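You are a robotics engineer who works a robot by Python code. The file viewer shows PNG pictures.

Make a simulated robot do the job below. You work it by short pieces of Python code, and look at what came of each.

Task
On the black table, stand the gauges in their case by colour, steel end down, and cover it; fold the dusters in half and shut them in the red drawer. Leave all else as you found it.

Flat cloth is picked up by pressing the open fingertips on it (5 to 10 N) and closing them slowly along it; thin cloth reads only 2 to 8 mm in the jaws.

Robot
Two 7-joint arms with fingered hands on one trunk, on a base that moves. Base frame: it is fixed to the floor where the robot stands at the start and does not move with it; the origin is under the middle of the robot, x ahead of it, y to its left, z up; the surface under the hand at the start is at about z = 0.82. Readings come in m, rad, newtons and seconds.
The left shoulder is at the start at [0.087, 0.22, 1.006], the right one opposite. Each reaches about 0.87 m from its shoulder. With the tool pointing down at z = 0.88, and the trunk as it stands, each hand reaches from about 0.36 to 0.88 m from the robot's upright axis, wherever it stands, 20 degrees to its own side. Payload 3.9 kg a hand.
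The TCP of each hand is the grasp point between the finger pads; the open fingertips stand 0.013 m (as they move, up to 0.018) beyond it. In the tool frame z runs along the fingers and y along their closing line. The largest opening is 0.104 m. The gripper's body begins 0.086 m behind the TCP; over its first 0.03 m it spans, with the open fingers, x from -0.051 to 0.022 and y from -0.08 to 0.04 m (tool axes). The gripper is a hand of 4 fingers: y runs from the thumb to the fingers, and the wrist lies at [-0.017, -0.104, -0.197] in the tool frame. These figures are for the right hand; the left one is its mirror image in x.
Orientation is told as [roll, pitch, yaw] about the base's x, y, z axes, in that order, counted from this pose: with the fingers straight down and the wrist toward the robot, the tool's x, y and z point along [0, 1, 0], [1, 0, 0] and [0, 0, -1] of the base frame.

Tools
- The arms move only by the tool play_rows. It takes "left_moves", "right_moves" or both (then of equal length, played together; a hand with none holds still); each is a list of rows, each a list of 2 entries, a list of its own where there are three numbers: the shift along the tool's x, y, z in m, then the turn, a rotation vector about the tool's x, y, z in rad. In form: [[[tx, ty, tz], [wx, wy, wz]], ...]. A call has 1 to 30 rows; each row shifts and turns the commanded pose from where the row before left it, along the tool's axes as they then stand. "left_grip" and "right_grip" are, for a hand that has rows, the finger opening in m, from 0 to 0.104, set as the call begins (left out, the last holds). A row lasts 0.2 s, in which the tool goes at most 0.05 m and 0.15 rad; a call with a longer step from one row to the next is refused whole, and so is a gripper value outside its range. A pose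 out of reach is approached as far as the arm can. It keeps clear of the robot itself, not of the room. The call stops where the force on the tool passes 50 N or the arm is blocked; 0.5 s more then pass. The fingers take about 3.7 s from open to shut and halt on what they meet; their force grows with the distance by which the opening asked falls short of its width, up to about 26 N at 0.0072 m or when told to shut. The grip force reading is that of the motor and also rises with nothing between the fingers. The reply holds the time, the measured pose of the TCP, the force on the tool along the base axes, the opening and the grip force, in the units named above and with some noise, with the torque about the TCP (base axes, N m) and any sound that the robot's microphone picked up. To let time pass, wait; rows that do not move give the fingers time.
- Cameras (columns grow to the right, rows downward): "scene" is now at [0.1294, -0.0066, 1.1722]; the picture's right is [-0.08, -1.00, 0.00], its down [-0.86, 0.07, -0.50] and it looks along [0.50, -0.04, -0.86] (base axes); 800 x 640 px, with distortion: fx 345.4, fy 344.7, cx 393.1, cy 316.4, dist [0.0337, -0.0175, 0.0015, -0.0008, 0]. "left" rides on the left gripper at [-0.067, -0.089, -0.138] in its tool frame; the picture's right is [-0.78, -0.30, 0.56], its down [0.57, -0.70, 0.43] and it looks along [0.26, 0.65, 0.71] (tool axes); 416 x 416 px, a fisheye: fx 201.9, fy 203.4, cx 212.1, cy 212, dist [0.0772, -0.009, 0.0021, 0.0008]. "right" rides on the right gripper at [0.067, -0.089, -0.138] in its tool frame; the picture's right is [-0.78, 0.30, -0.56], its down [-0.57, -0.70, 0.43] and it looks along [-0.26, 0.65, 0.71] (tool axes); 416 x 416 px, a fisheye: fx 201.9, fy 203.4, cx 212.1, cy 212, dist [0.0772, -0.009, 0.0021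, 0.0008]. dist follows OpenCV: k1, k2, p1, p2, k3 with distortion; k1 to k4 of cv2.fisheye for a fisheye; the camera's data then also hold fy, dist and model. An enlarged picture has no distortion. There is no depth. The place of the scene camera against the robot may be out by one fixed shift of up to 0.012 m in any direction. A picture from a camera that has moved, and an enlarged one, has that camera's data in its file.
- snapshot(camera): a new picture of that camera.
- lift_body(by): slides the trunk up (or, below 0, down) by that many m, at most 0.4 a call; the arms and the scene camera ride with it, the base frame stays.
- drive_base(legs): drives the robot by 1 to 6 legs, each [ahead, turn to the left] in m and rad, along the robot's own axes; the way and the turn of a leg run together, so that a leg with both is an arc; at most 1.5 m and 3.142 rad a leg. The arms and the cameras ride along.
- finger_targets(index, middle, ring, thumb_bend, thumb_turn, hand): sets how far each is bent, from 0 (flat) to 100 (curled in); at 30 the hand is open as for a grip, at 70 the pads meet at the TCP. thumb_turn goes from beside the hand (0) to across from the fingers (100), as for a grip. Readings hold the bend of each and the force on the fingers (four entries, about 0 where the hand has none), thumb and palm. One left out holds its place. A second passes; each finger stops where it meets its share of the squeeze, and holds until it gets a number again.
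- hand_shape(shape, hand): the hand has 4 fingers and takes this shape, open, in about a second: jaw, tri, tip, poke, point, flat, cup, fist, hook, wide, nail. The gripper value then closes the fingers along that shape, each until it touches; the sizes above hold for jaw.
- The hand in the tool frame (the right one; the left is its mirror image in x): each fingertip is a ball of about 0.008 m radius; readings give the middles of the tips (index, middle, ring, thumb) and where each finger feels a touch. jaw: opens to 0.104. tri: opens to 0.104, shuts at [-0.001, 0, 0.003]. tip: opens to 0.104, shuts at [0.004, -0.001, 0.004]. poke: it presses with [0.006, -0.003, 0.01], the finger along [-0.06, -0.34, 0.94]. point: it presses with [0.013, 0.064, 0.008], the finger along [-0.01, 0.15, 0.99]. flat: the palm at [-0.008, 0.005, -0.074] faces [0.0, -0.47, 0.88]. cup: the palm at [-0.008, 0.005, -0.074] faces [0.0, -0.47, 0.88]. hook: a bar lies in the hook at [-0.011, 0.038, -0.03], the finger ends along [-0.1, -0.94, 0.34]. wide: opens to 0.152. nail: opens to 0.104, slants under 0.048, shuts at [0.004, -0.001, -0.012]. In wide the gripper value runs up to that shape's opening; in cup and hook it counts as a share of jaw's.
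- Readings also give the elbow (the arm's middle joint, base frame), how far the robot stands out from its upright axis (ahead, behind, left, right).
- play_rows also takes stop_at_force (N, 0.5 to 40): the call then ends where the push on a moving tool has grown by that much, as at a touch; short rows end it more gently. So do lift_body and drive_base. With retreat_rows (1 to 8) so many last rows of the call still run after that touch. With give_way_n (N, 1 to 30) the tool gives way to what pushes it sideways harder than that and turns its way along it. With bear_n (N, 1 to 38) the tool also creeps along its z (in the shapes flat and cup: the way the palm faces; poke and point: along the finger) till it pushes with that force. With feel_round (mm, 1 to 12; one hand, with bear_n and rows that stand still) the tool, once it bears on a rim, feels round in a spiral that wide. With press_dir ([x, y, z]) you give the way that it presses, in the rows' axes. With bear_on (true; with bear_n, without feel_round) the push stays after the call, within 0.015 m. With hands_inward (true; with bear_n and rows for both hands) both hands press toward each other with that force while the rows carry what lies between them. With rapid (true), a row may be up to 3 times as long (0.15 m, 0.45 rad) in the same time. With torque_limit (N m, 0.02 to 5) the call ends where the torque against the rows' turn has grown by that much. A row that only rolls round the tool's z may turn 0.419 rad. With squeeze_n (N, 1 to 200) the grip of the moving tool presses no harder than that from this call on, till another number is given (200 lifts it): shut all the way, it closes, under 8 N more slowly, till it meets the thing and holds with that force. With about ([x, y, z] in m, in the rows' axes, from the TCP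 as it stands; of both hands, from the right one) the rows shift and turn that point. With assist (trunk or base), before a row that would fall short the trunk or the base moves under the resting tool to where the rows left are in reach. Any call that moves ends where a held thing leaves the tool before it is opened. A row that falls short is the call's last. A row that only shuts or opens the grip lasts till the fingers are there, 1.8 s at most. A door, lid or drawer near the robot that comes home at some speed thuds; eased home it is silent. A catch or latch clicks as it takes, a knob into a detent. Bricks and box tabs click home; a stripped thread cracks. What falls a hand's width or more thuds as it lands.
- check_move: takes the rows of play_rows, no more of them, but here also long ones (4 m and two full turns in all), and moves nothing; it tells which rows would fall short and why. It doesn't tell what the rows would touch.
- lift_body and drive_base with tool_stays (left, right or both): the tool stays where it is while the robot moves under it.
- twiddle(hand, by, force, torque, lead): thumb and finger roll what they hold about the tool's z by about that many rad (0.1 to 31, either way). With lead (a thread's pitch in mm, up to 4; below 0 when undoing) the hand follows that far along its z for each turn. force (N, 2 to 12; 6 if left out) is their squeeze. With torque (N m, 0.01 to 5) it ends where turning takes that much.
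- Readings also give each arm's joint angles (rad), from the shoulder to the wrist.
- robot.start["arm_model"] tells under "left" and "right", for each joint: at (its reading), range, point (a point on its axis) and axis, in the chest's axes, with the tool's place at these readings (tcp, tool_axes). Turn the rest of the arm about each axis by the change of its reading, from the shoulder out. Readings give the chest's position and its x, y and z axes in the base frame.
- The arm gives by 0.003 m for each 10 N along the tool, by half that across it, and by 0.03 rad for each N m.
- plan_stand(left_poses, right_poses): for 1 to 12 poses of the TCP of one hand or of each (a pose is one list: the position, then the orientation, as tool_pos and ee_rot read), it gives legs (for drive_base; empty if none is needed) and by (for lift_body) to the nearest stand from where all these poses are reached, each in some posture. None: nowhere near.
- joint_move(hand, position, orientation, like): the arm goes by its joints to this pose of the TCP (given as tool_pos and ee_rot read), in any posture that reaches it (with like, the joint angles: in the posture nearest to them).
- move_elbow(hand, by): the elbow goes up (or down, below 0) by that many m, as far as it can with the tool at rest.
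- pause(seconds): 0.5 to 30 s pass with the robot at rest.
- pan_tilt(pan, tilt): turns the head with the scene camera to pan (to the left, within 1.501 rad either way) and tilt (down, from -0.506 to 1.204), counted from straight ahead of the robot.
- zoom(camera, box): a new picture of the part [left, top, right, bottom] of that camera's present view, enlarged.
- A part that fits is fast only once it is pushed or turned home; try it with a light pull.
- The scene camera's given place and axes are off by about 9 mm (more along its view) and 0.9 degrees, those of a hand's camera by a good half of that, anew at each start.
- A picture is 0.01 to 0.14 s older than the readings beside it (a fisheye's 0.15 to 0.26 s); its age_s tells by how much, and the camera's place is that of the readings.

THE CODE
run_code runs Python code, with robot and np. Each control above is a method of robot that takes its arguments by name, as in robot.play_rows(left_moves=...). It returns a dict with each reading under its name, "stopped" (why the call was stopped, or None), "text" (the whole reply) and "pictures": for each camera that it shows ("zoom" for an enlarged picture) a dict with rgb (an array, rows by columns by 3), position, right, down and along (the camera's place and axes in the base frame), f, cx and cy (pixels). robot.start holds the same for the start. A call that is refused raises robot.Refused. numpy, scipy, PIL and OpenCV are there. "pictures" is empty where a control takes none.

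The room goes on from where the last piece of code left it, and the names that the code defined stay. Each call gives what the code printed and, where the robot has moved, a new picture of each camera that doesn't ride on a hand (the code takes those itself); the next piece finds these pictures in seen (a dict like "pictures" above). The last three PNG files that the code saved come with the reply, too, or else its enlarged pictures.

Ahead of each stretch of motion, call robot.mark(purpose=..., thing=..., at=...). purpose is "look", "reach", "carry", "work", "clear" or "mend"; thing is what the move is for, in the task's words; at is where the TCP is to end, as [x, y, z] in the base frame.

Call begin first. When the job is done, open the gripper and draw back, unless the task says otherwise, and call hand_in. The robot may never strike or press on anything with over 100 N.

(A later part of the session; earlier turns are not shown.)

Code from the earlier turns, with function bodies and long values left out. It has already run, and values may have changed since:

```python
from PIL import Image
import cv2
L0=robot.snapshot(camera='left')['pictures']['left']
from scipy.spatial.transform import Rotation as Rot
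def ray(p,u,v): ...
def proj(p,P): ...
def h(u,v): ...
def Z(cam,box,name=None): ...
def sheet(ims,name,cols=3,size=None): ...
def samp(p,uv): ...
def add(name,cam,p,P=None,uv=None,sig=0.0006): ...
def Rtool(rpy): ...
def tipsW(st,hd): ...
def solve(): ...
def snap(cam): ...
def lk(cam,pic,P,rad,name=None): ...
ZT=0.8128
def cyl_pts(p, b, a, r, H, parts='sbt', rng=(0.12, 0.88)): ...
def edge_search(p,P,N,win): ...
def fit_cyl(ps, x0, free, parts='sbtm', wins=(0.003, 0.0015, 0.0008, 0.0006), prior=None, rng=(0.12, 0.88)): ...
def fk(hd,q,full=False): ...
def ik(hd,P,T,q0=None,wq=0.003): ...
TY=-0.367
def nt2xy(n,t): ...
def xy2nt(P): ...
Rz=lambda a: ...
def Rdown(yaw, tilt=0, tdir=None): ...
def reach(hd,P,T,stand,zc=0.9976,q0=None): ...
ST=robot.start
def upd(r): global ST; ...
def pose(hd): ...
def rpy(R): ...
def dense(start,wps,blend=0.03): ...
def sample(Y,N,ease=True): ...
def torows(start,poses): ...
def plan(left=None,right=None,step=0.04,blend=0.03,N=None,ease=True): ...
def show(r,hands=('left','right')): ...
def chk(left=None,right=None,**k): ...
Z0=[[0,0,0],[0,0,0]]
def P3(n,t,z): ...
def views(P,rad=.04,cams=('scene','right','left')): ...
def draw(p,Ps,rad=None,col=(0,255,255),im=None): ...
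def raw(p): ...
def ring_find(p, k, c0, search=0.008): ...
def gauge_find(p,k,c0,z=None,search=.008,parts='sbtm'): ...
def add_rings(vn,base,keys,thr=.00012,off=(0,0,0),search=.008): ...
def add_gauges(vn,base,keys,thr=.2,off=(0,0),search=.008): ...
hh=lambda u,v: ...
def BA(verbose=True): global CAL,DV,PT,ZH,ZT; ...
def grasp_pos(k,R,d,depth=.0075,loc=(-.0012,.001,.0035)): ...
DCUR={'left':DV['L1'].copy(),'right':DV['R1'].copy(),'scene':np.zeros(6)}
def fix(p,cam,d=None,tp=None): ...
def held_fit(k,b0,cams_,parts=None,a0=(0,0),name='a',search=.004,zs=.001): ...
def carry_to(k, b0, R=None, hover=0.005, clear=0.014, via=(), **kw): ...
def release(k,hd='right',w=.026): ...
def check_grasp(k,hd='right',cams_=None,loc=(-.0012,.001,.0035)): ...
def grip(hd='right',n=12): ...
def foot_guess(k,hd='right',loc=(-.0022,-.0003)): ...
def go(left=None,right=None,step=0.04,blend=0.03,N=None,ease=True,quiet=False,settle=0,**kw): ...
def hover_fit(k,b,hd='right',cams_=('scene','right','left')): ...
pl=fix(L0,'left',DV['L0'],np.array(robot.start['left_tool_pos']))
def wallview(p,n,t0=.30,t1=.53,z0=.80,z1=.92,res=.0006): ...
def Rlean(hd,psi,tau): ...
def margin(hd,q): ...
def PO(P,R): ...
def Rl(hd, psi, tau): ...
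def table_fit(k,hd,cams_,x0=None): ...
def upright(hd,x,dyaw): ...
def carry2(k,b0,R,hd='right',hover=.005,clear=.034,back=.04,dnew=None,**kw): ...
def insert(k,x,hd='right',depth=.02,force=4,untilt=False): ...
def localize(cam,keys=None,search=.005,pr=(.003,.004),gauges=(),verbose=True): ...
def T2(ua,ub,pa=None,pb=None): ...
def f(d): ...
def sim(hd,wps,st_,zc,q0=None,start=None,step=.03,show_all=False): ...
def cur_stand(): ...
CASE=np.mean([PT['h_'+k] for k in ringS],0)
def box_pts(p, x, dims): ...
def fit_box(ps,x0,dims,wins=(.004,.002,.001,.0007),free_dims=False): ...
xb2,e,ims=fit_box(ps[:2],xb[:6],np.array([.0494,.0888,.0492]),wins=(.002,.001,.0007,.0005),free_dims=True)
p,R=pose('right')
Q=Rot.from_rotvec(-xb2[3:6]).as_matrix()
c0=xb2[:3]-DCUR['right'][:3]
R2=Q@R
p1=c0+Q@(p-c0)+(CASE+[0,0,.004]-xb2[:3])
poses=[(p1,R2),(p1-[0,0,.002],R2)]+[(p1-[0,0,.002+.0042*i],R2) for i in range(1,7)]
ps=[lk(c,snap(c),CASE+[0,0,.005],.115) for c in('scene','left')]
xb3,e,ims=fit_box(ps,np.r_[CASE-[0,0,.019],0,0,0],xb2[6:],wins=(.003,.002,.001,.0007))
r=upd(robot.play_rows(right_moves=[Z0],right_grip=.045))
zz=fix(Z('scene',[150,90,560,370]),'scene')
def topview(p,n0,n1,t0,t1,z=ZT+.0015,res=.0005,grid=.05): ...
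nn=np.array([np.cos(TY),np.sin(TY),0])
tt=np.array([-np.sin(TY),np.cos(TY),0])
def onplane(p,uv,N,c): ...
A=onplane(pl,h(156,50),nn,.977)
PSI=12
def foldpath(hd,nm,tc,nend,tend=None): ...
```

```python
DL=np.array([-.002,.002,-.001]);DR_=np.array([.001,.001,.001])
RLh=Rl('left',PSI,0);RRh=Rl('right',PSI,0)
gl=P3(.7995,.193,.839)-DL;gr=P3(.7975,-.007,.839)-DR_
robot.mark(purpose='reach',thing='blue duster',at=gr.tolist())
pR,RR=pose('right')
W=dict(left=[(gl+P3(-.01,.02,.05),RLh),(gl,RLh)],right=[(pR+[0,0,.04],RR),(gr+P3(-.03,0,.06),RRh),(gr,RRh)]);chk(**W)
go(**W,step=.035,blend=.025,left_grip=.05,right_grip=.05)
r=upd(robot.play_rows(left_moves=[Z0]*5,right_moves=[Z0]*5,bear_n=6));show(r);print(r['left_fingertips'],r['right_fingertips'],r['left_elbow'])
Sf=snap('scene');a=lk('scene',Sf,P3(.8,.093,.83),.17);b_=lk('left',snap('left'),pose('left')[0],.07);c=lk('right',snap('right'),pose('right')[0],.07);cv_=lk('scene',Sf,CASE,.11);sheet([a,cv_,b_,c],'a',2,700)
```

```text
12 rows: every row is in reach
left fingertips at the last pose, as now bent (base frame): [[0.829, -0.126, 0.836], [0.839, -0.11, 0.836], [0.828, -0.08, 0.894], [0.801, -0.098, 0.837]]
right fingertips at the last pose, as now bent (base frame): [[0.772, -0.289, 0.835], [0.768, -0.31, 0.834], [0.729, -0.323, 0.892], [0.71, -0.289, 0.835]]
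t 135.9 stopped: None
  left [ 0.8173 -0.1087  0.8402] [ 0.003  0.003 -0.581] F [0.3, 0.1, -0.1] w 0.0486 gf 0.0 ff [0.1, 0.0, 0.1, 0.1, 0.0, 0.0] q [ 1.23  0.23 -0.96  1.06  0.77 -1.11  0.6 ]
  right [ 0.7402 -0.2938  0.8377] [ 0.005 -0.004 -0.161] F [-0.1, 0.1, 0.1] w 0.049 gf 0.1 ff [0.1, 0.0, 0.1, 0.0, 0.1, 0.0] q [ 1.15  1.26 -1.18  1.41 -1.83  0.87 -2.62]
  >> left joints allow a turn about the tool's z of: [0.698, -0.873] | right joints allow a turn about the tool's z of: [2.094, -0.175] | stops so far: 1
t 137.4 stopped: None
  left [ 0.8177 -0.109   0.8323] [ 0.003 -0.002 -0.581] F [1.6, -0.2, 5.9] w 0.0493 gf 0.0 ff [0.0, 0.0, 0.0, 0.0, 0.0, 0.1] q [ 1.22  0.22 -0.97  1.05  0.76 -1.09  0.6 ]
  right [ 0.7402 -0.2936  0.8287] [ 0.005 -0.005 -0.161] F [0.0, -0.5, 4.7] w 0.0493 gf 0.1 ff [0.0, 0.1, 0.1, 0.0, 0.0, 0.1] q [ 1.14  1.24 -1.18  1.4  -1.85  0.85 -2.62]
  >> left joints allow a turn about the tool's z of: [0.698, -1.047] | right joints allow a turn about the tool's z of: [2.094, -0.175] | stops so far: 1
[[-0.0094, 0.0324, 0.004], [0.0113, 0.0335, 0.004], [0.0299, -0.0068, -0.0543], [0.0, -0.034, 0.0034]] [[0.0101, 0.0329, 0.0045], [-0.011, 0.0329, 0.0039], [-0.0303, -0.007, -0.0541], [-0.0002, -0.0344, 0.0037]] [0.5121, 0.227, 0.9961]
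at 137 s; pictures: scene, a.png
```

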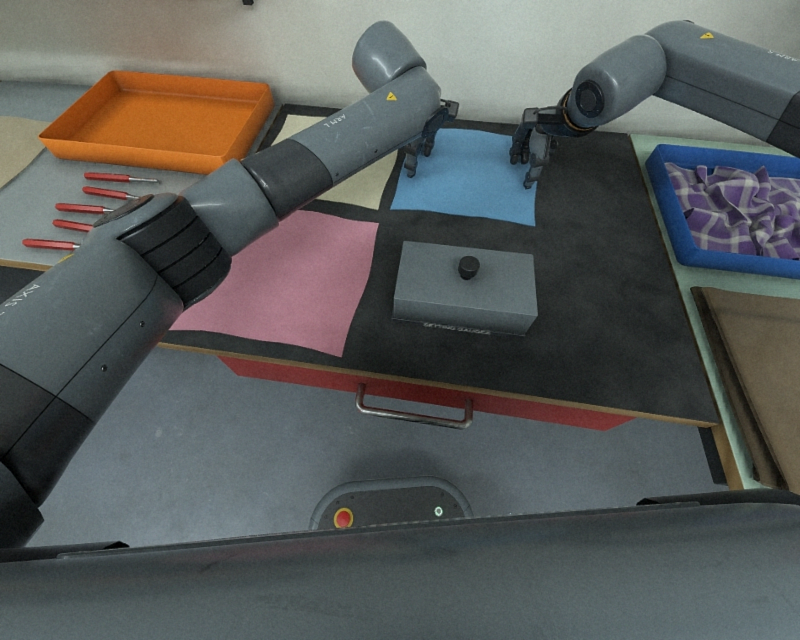

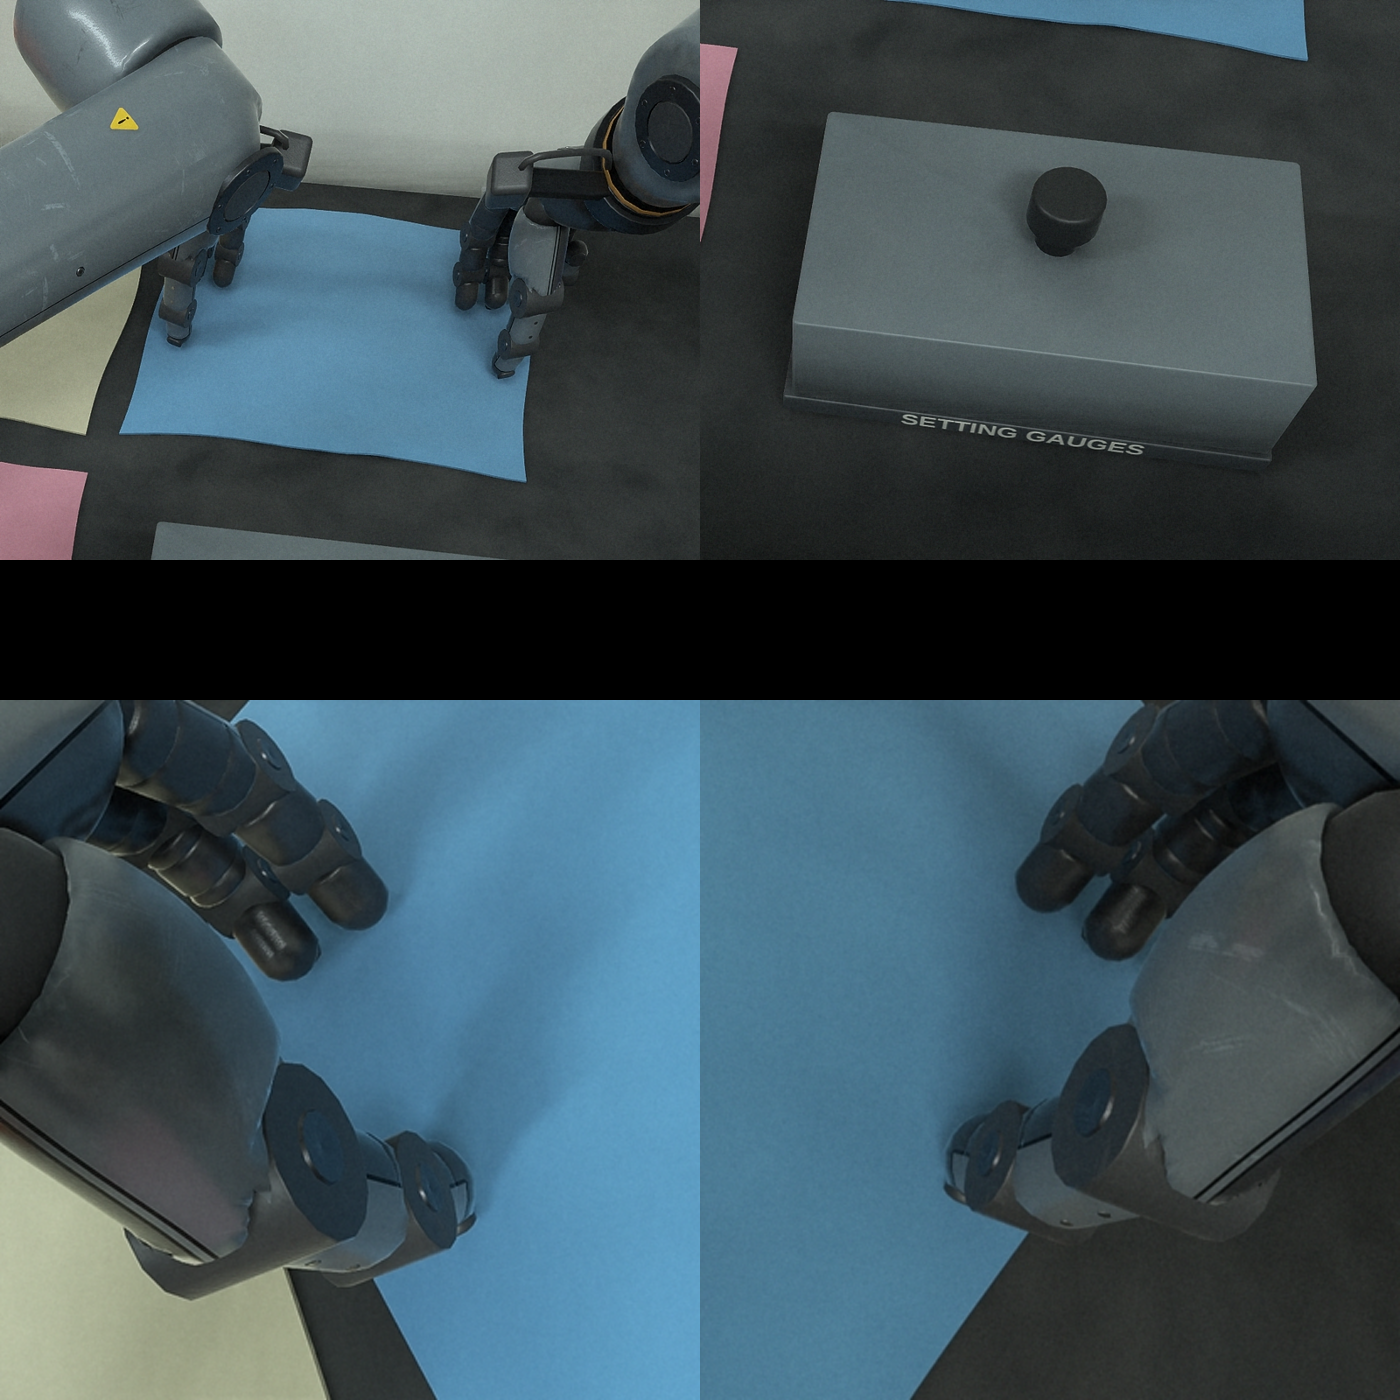

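```python
robot.mark(purpose='work',thing='blue duster',at=P3(.635,-.07,.84).tolist())
r=upd(robot.play_rows(left_moves=[Z0]*10,right_moves=[Z0]*10,bear_n=6,left_grip=0.,right_grip=0.,squeeze_n=20));show(r);print(r['left_fingertips'],r['right_fingertips'])
def clothpics(P,rad=.17,name='a'):
    Sf=snap('scene');a=lk('scene',Sf,P,rad);Lf=snap('left');Rf=snap('right');b_=lk('left',Lf,pose('left')[0],.07);c=lk('right',Rf,pose('right')[0],.07)
    sheet([a,Rf,b_,c],name,2,760);return a,Lf,Rf
a,Lf,Rf=clothpics(P3(.8,.093,.83))
```

```text
t 141.7 stopped: None
  left [ 0.8171 -0.1103  0.8322] [-0.002 -0.007 -0.576] F [1.5, -1.7, 6.9] w 0.0 gf 19.9 ff [0.0, 0.0, 0.0, 0.0, 0.0, 0.0] q [ 1.21  0.22 -0.97  1.05  0.75 -1.09  0.6 ]
  right [ 0.7387 -0.2928  0.8285] [ 0.005 -0.004 -0.161] F [-2.7, 1.3, 4.8] w 0.0 gf 19.5 ff [0.1, 0.0, 0.0, 0.0, 0.0, 0.0] q [ 1.14  1.25 -1.18  1.4  -1.84  0.85 -2.62]
  >> left joints allow a turn about the tool's z of: [0.698, -1.047] | right joints allow a turn about the tool's z of: [2.094, -0.175] | stops so far: 1
[[-0.0078, -0.0012, 0.0029], [0.0112, 0.0005, 0.0039], [0.0296, -0.004, -0.0643], [-0.0025, -0.0099, 0.0017]] [[0.0069, 0.0013, 0.0039], [-0.0103, 0.0011, 0.0024], [-0.0306, -0.0067, -0.0614], [-0.0018, -0.0052, 0.003]]
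at 142 s; pictures: scene, a.png
```

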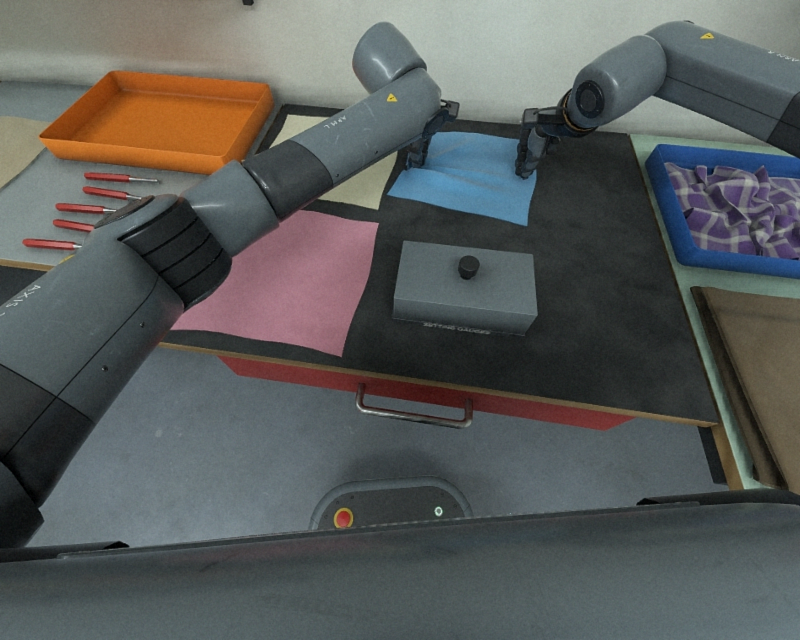

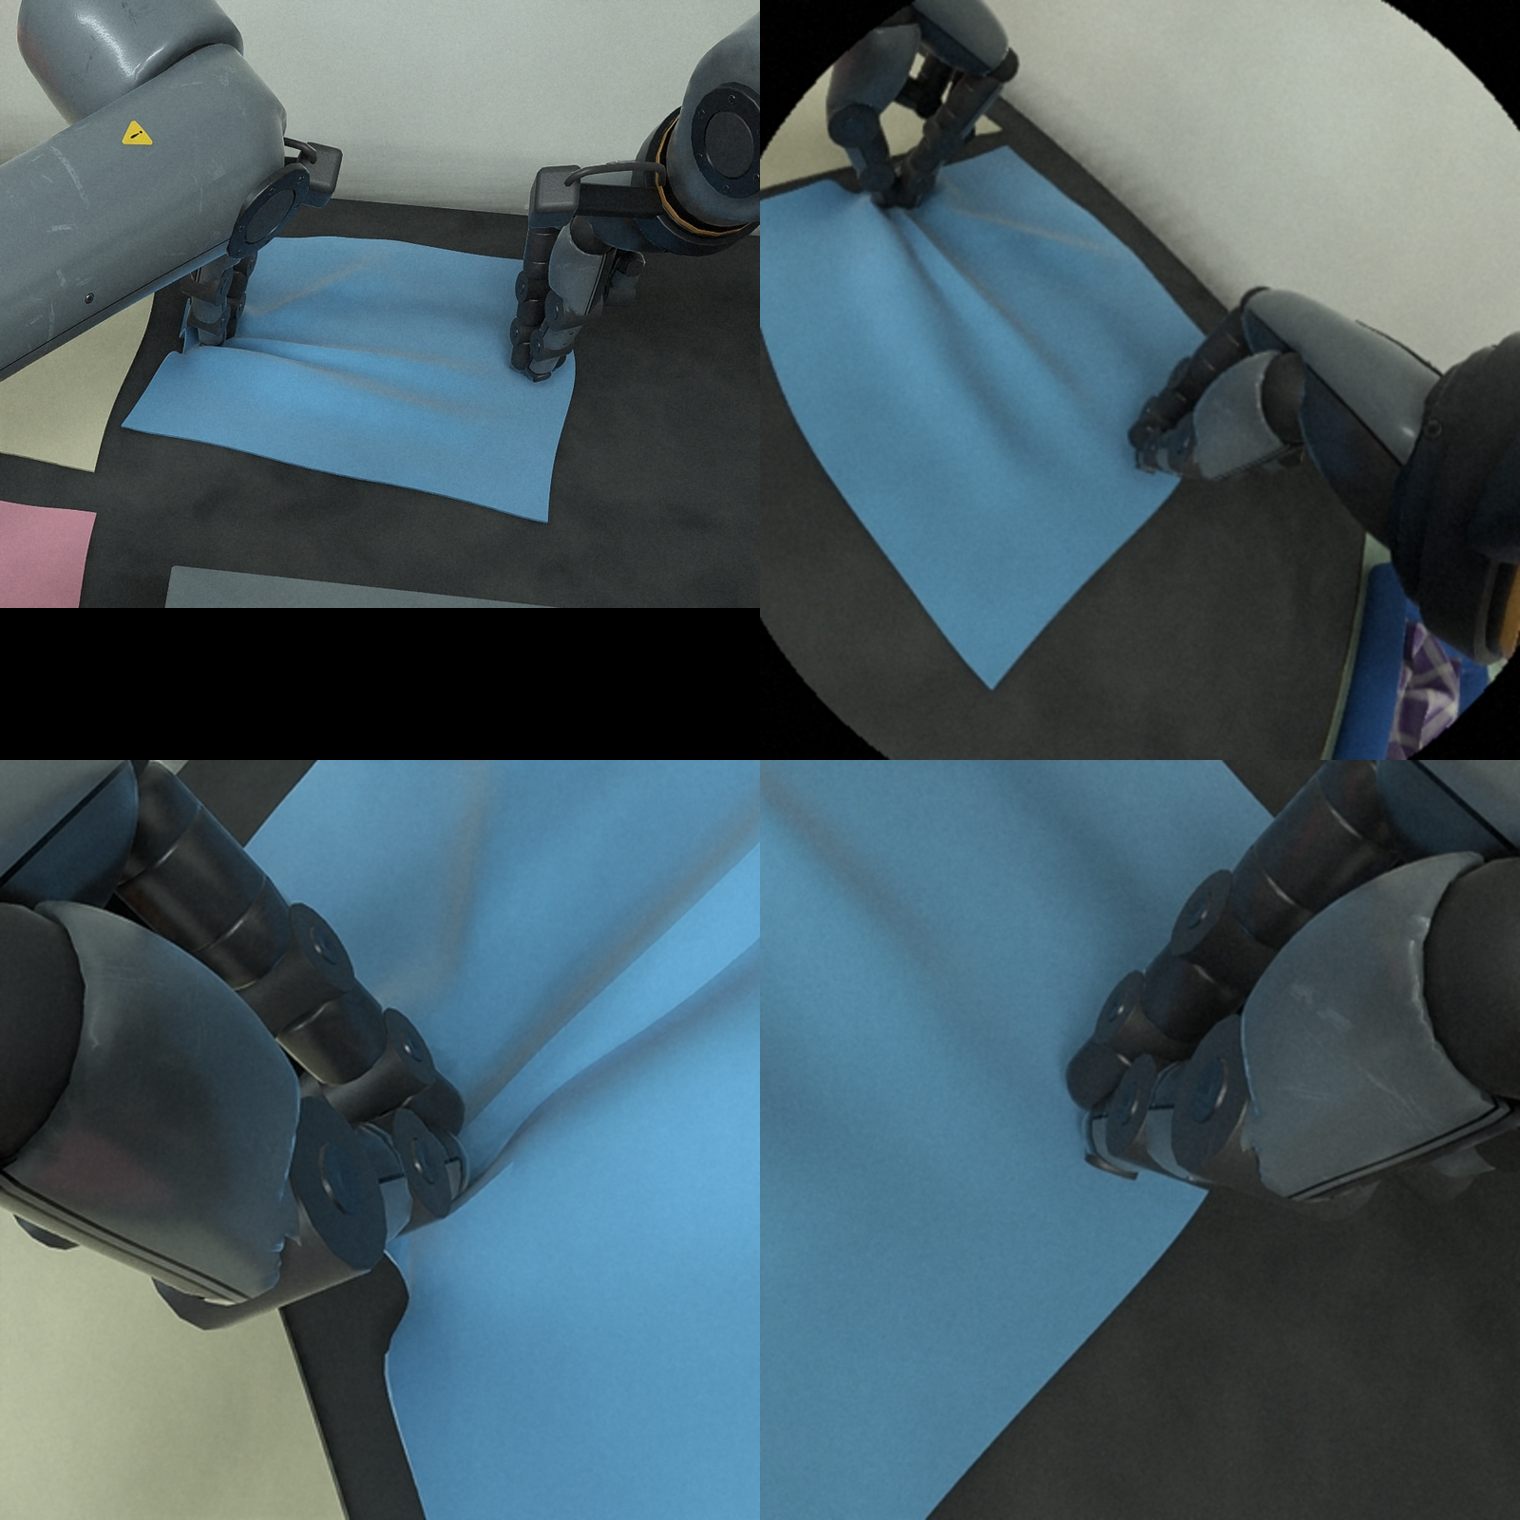

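```python
a1=lk('left',Lf,pose('right')[0],.05);a2=lk('right',Rf,pose('left')[0],.05);Sf=snap('scene');a3=lk('scene',Sf,pose('right')[0],.05);a4=lk('scene',Sf,pose('left')[0],.05)
sheet([a1,a2,a3,a4],'a',2,760);Image.fromarray(topview(a,.62,.97,-.1,.28)).save('b.png')
print(ST['text'])
```

```text
clock: 141.7
left_tool_pos: [0.8171, -0.1103, 0.8322]
left_ee_rot: [-0.002, -0.007, -0.576]
left_wrist_force: [1.5, -1.7, 6.9]
left_mean force: [1.23, -1.38, 5.63]
left_moment: [0.0, 0.02, 0.0]
left_grip_width: 0.0
left_gripper_force: 19.9
left_shape: tri
left_bend: [71.0, 72.0, 100.0, 67.0, 100.0]
left_finger forces: [0.0, 0.0, 0.0, 0.0, 0.0, 0.0]
left_fingertips: [[-0.0078, -0.0012, 0.0029], [0.0112, 0.0005, 0.0039], [0.0296, -0.004, -0.0643], [-0.0025, -0.0099, 0.0017]]
left_joint angles: [1.213, 0.223, -0.969, 1.052, 0.752, -1.087, 0.604]
left_elbow: [0.5111, 0.2269, 0.995]
right_tool_pos: [0.7387, -0.2928, 0.8285]
right_ee_rot: [0.005, -0.004, -0.161]
right_wrist_force: [-2.7, 1.3, 4.8]
right_mean force: [-1.52, 0.17, 5.88]
right_moment: [0.04, 0.09, -0.01]
right_grip_width: 0.0
right_gripper_force: 19.5
right_shape: tri
right_bend: [70.0, 72.0, 100.0, 70.0, 100.0]
right_finger forces: [0.1, 0.0, 0.0, 0.0, 0.0, 0.0]
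right_fingertips: [[0.0069, 0.0013, 0.0039], [-0.0103, 0.0011, 0.0024], [-0.0306, -0.0067, -0.0614], [-0.0018, -0.0052, 0.003]]
right_joint angles: [1.14, 1.246, -1.185, 1.4, -1.845, 0.85, -2.62]
right_elbow: [0.3129, -0.398, 1.086]
left joints allow a turn about the tool's z of: [0.698, -1.047]
right joints allow a turn about the tool's z of: [2.094, -0.175]
trunk travel left (down, up): [-0.529, 0.411]
robot x, y, heading: [0.1201, 0.0852, -0.155]
stands out: [0.77, 0.24, 0.29, 0.52]
chest position: [0.119, 0.0876, 1.0765]
chest axes: [[0.9873, -0.1586, 0.0017], [0.1586, 0.9873, -0.0002], [-0.0017, 0.0004, 1.0]]
head pan, tilt: [-0.079, 1.042]
stops so far: 1
at 142 s; pictures: a.png, b.png
```

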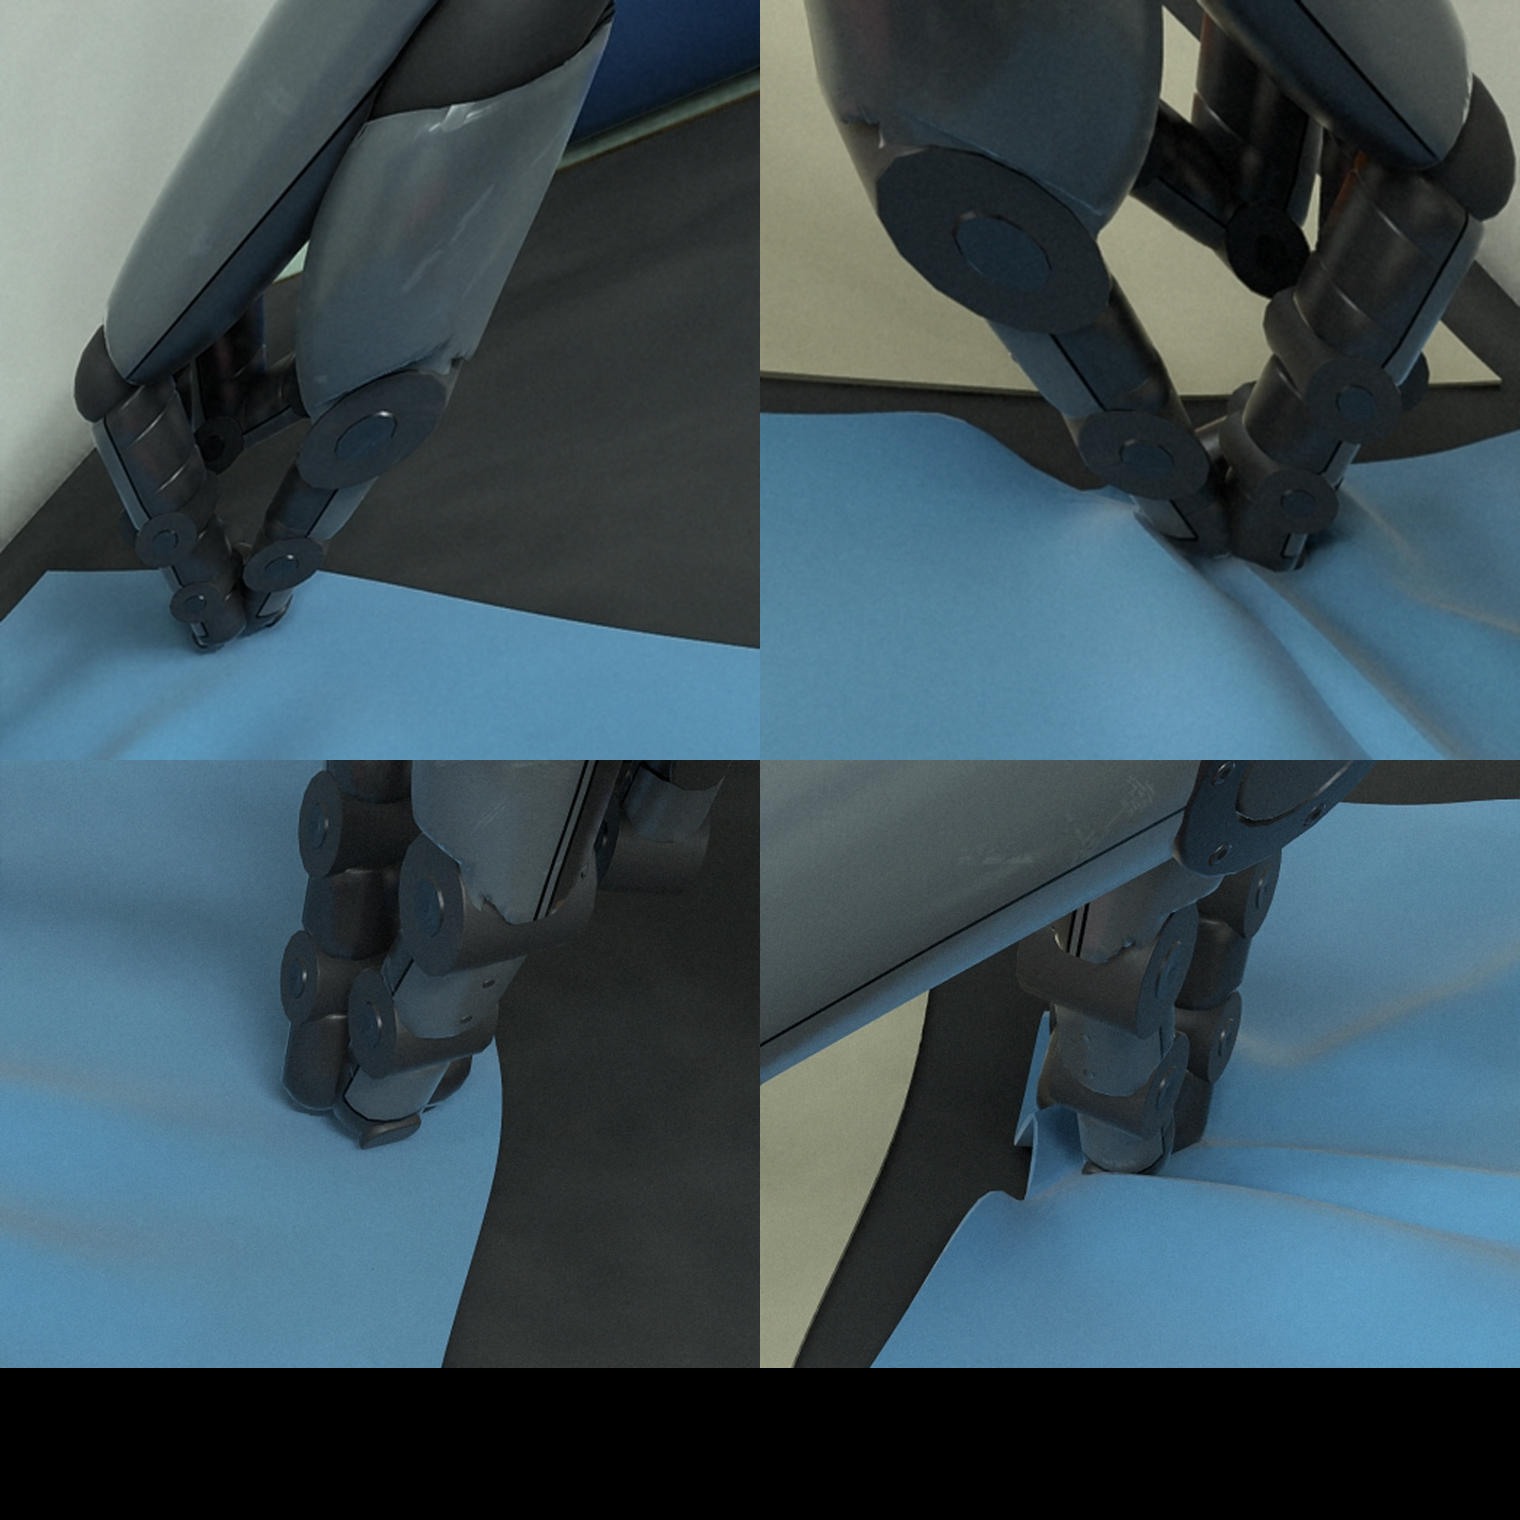

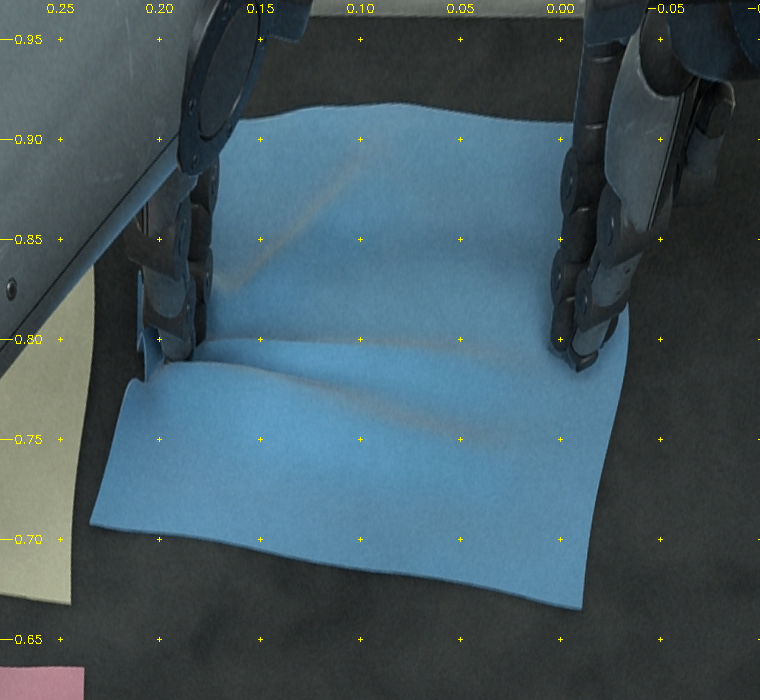

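```python
robot.mark(purpose='mend',thing='blue duster',at=(P3(.788,-.003,.83)-DR_).tolist())
gr=P3(.788,-.003,.842)-DR_
go(right=[(pose('right')[0]+[0,0,.012],RRh),(gr,RRh)],N=3,blend=.004,quiet=True)
r=upd(robot.play_rows(right_moves=[Z0],right_grip=.072))
r=upd(robot.play_rows(right_moves=[Z0]*6,bear_n=9));show(r,['right']);print(r['right_fingertips'],r['right_mean force'])
r=upd(robot.play_rows(right_moves=[Z0]*12,bear_n=9,right_grip=0.,squeeze_n=20));show(r,['right']);print(r['right_fingertips'])
a,Lf,Rf=clothpics(P3(.8,.093,.83));Image.fromarray(topview(a,.62,.97,-.1,.28)).save('b.png')
```

```text
t 146.3 stopped: None
  right [ 0.736  -0.2881  0.828 ] [-0.004 -0.004 -0.164] F [-0.2, -0.7, 9.3] w 0.0734 gf 0.1 ff [0.0, 0.0, 0.1, 0.1, 0.0, 0.0] q [ 1.14  1.25 -1.19  1.43 -1.87  0.86 -2.59]
  >> right joints allow a turn about the tool's z of: [2.094, -0.175] | stops so far: 1
[[0.0112, 0.0438, 0.0043], [-0.0115, 0.0424, 0.0029], [-0.0296, -0.0068, -0.0538], [-0.0004, -0.045, 0.0031]] [-0.14, -0.47, 4.57]
t 150.8 stopped: None
  right [ 0.7378 -0.2878  0.8292] [ 0.    -0.016 -0.164] F [3.2, -1.8, 10.2] w 0.0036 gf 19.4 ff [0.0, 0.0, 0.1, 0.0, 0.1, 0.0] q [ 1.14  1.25 -1.18  1.43 -1.88  0.85 -2.58]
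  >> right joints allow a turn about the tool's z of: [2.094, -0.175] | stops so far: 1
[[0.0069, 0.0083, 0.005], [-0.0108, 0.0094, 0.0031], [-0.0298, -0.0042, -0.0648], [0.0001, -0.0071, 0.0011]]
at 151 s; pictures: scene, a.png, b.png
```

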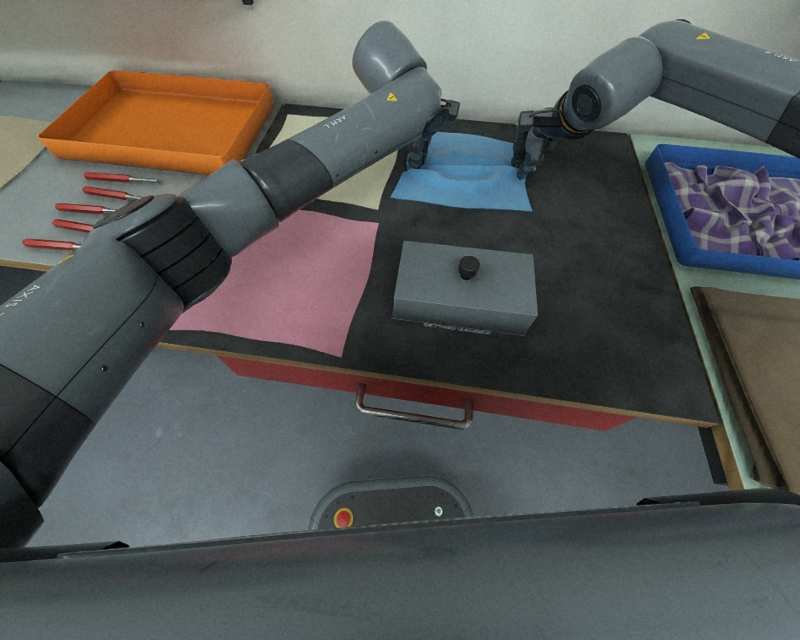

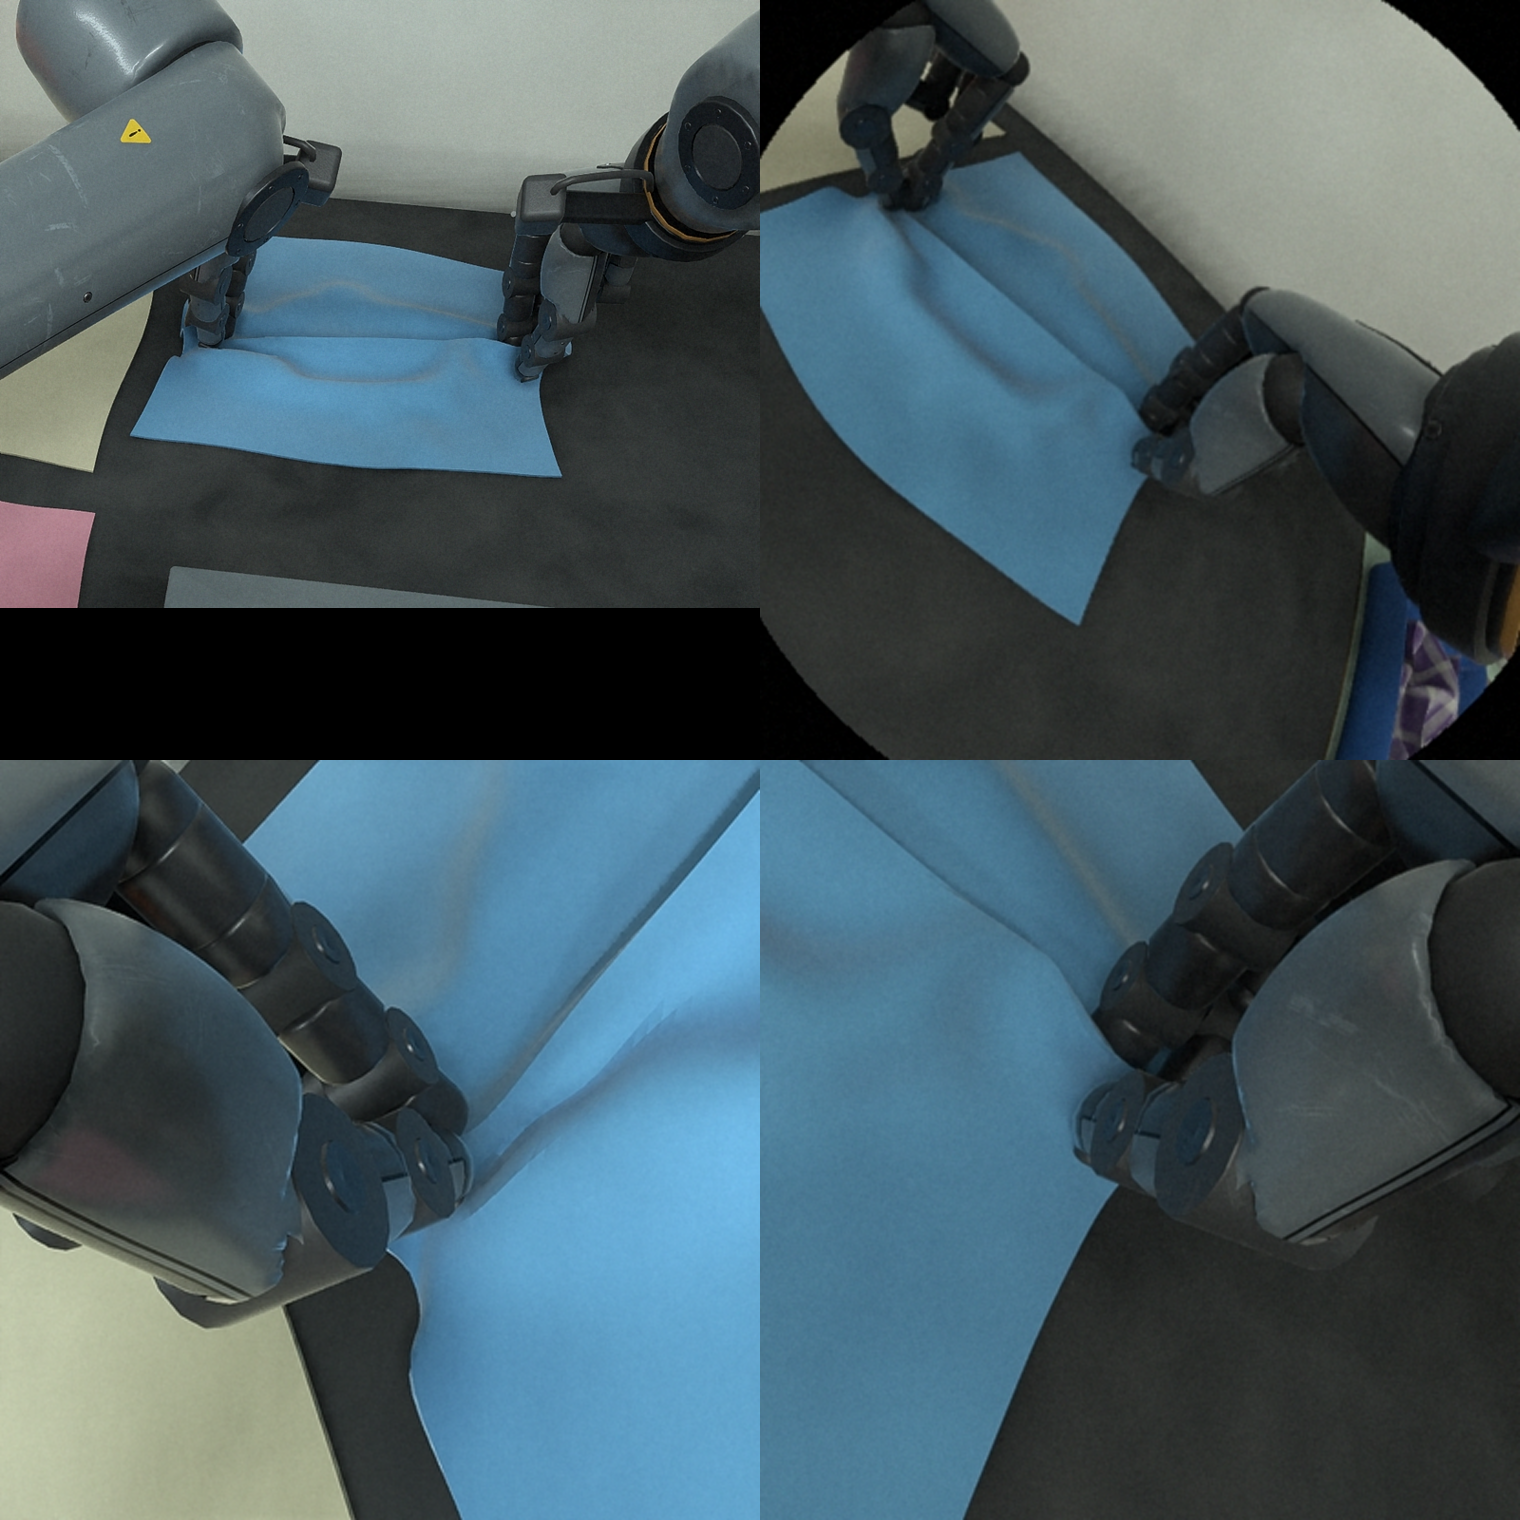

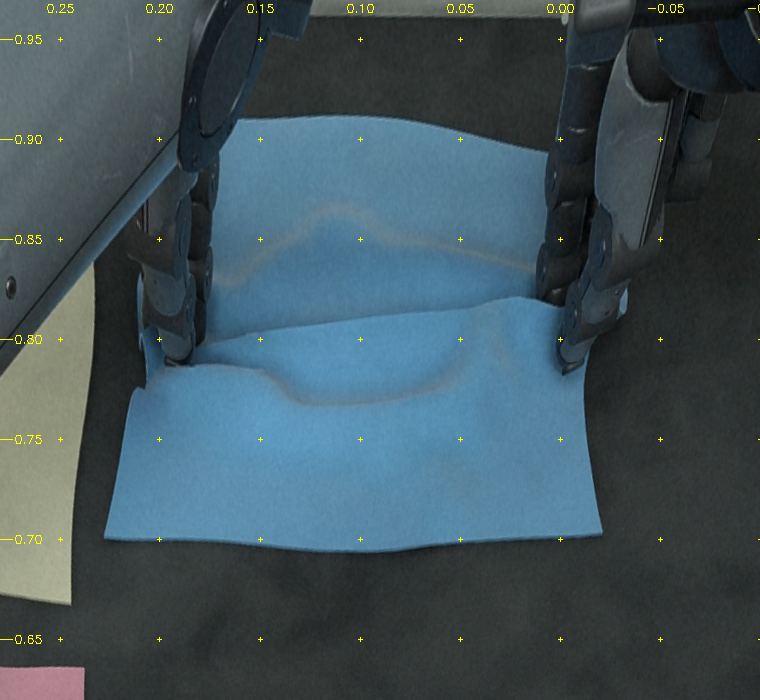

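```python
robot.mark(purpose='work',thing='blue duster',at=P3(.635,-.07,.84).tolist())
pL=pose('left')[0];pR=pose('right')[0]
go(left=[(pL+P3(-.003,0,.04),RLh)],right=[(pR+[0,0,.042],RRh)],step=.012,settle=1)
a,Lf,Rf=clothpics(P3(.8,.093,.85))
```

```text
t 152.4 stopped: None
  left [ 0.8151 -0.1097  0.8709] [-0.004  0.004 -0.576] F [0.2, -0.2, -0.4] w 0.0 gf 19.7 ff [0.1, 0.1, 0.0, 0.0, 0.1, 0.0] q [ 1.25  0.25 -0.92  1.1   0.78 -1.17  0.6 ]
  right [ 0.7356 -0.288   0.8643] [-0.002  0.014 -0.152] F [-0.1, -0.2, -0.3] w 0.0014 gf 19.9 ff [0.1, 0.1, 0.1, 0.1, 0.0, 0.0] q [ 1.19  1.27 -1.16  1.43 -1.81  0.94 -2.64]
  >> left joints allow a turn about the tool's z of: [0.698, -0.873] | right joints allow a turn about the tool's z of: [2.094, -0.175] | stops so far: 1
at 152 s; pictures: scene, a.png
```

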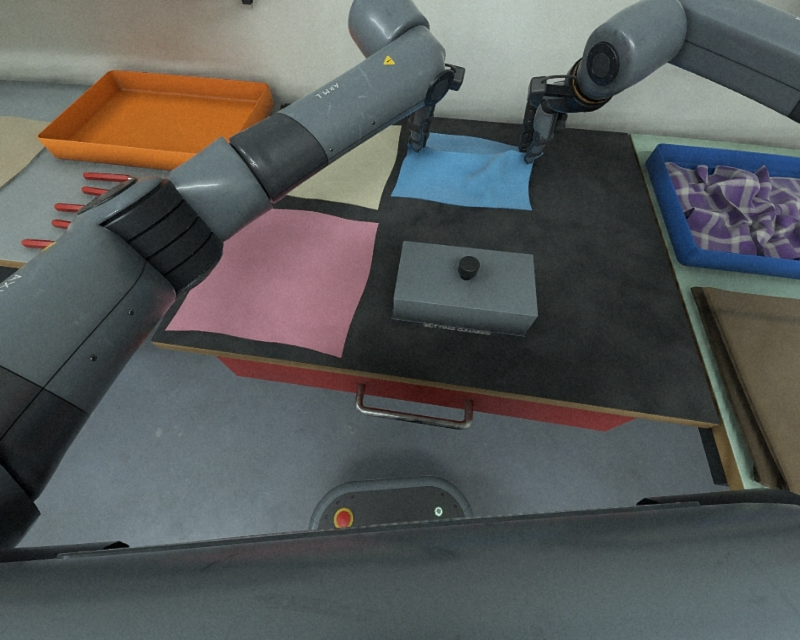

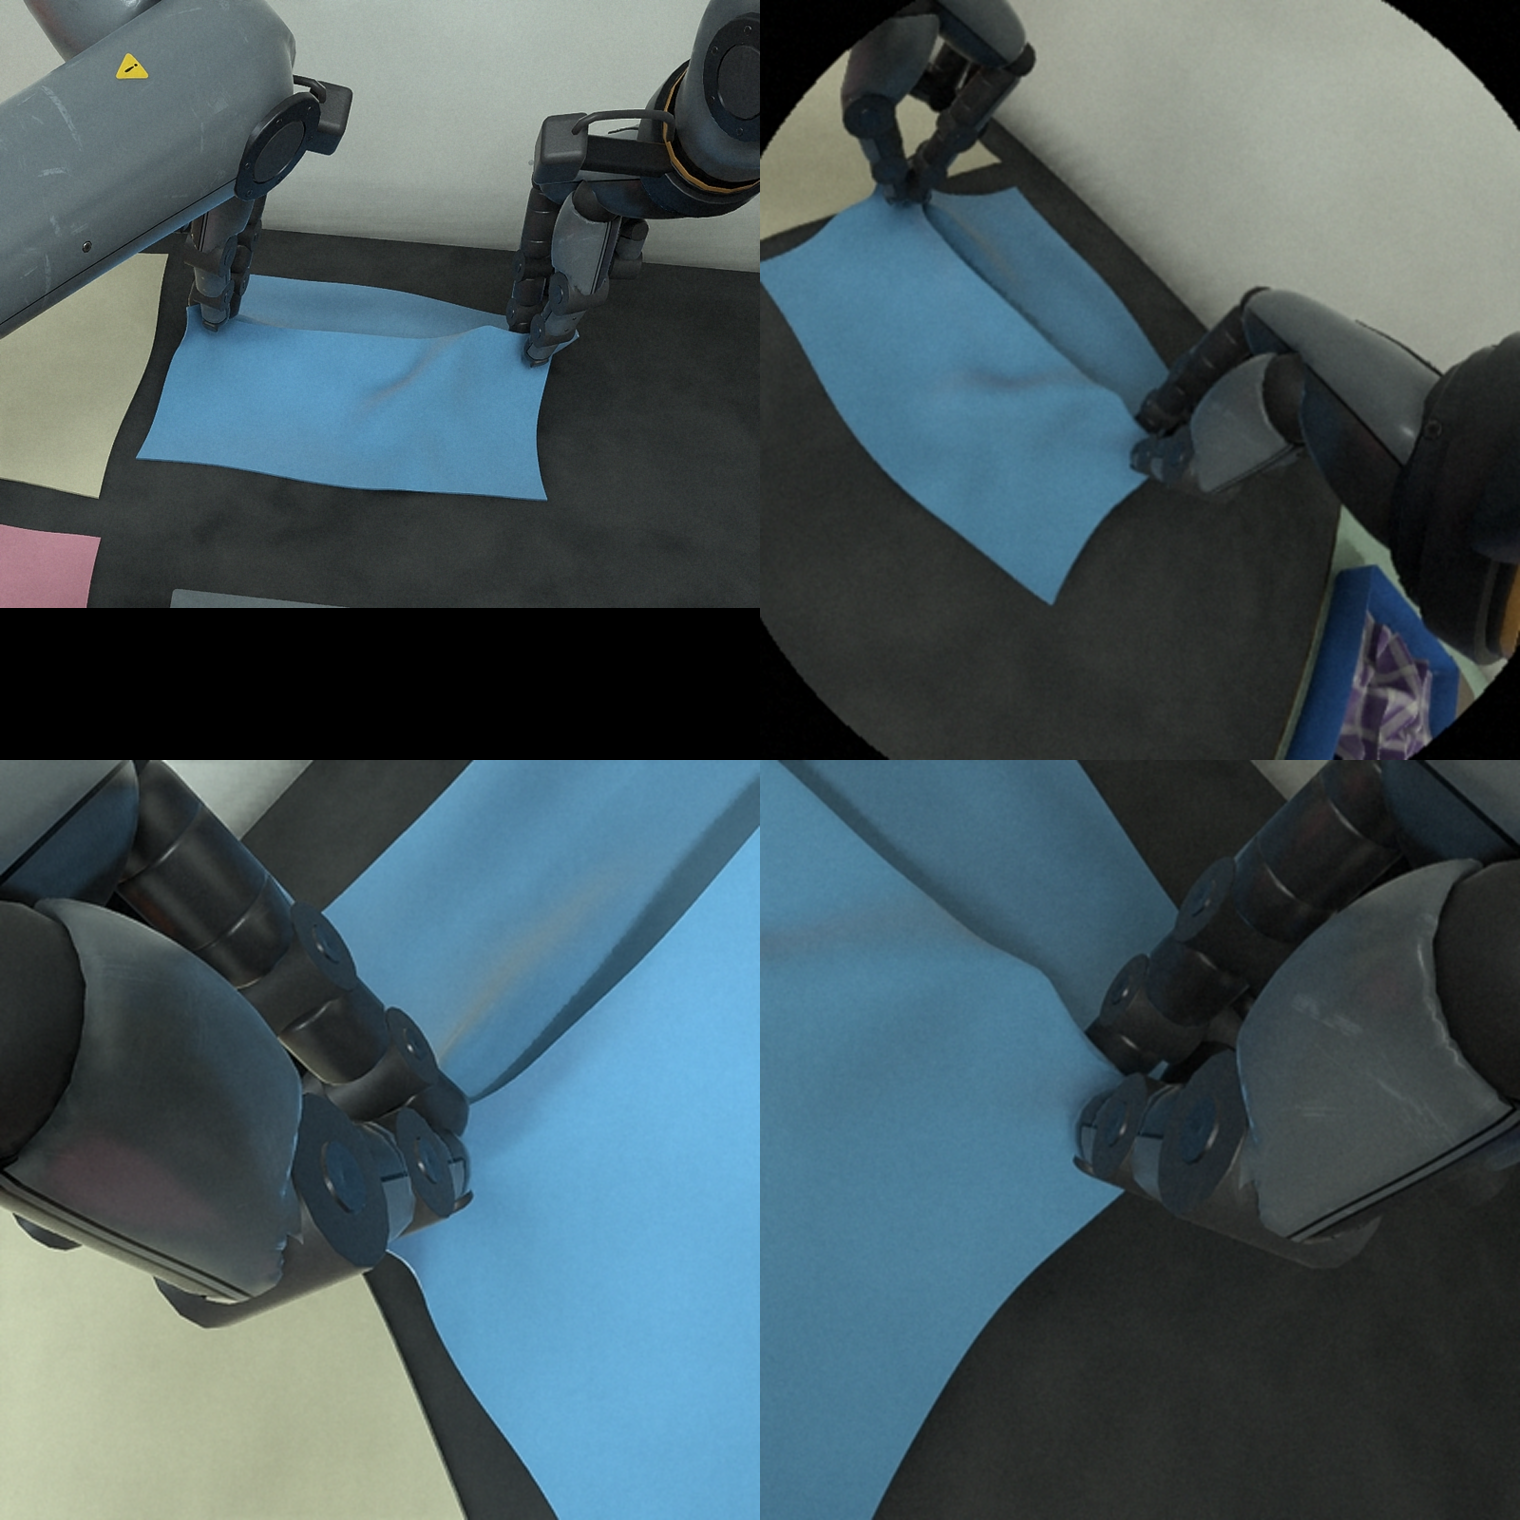

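```python
def both(wps,half=.099,**kw):
    return go(left=[(P3(n+.002,t+half,z)-DL,RLh) for n,t,z in wps],right=[(P3(n,t-half,z)-DR_,RRh) for n,t,z in wps],**kw)
both([(.793,.088,.92),(.78,.04,.968)],step=.02,settle=3)
Sf=snap('scene');Lf=snap('left');Rf=snap('right');P=P3(.78,.04,.89)
sheet([lk('scene',Sf,P,.17),Rf,Lf,lk('right',Rf,P3(.78,.08,.88),.12)],'a',2,760)
```

```text
t 154.7 stopped: None
  left [ 0.7811 -0.1526  0.9686] [ 0.007 -0.004 -0.576] F [0.2, -0.3, -0.4] w 0.0 gf 20.1 ff [0.0, 0.0, 0.0, 0.0, 0.1, 0.0] q [ 1.42  0.18 -0.86  1.11  0.81 -1.34  0.65]
  right [ 0.7058 -0.3361  0.9667] [-0.007  0.005 -0.162] F [0.0, 0.2, 0.0] w 0.0014 gf 19.5 ff [0.0, 0.1, 0.0, 0.0, 0.1, 0.0] q [ 1.24  1.46 -1.06  1.47 -1.65  1.07 -2.79]
  >> left joints allow a turn about the tool's z of: [0.873, -0.873] | right joints allow a turn about the tool's z of: [2.269, 0.0] | stops so far: 1
at 155 s; pictures: scene, a.png
```

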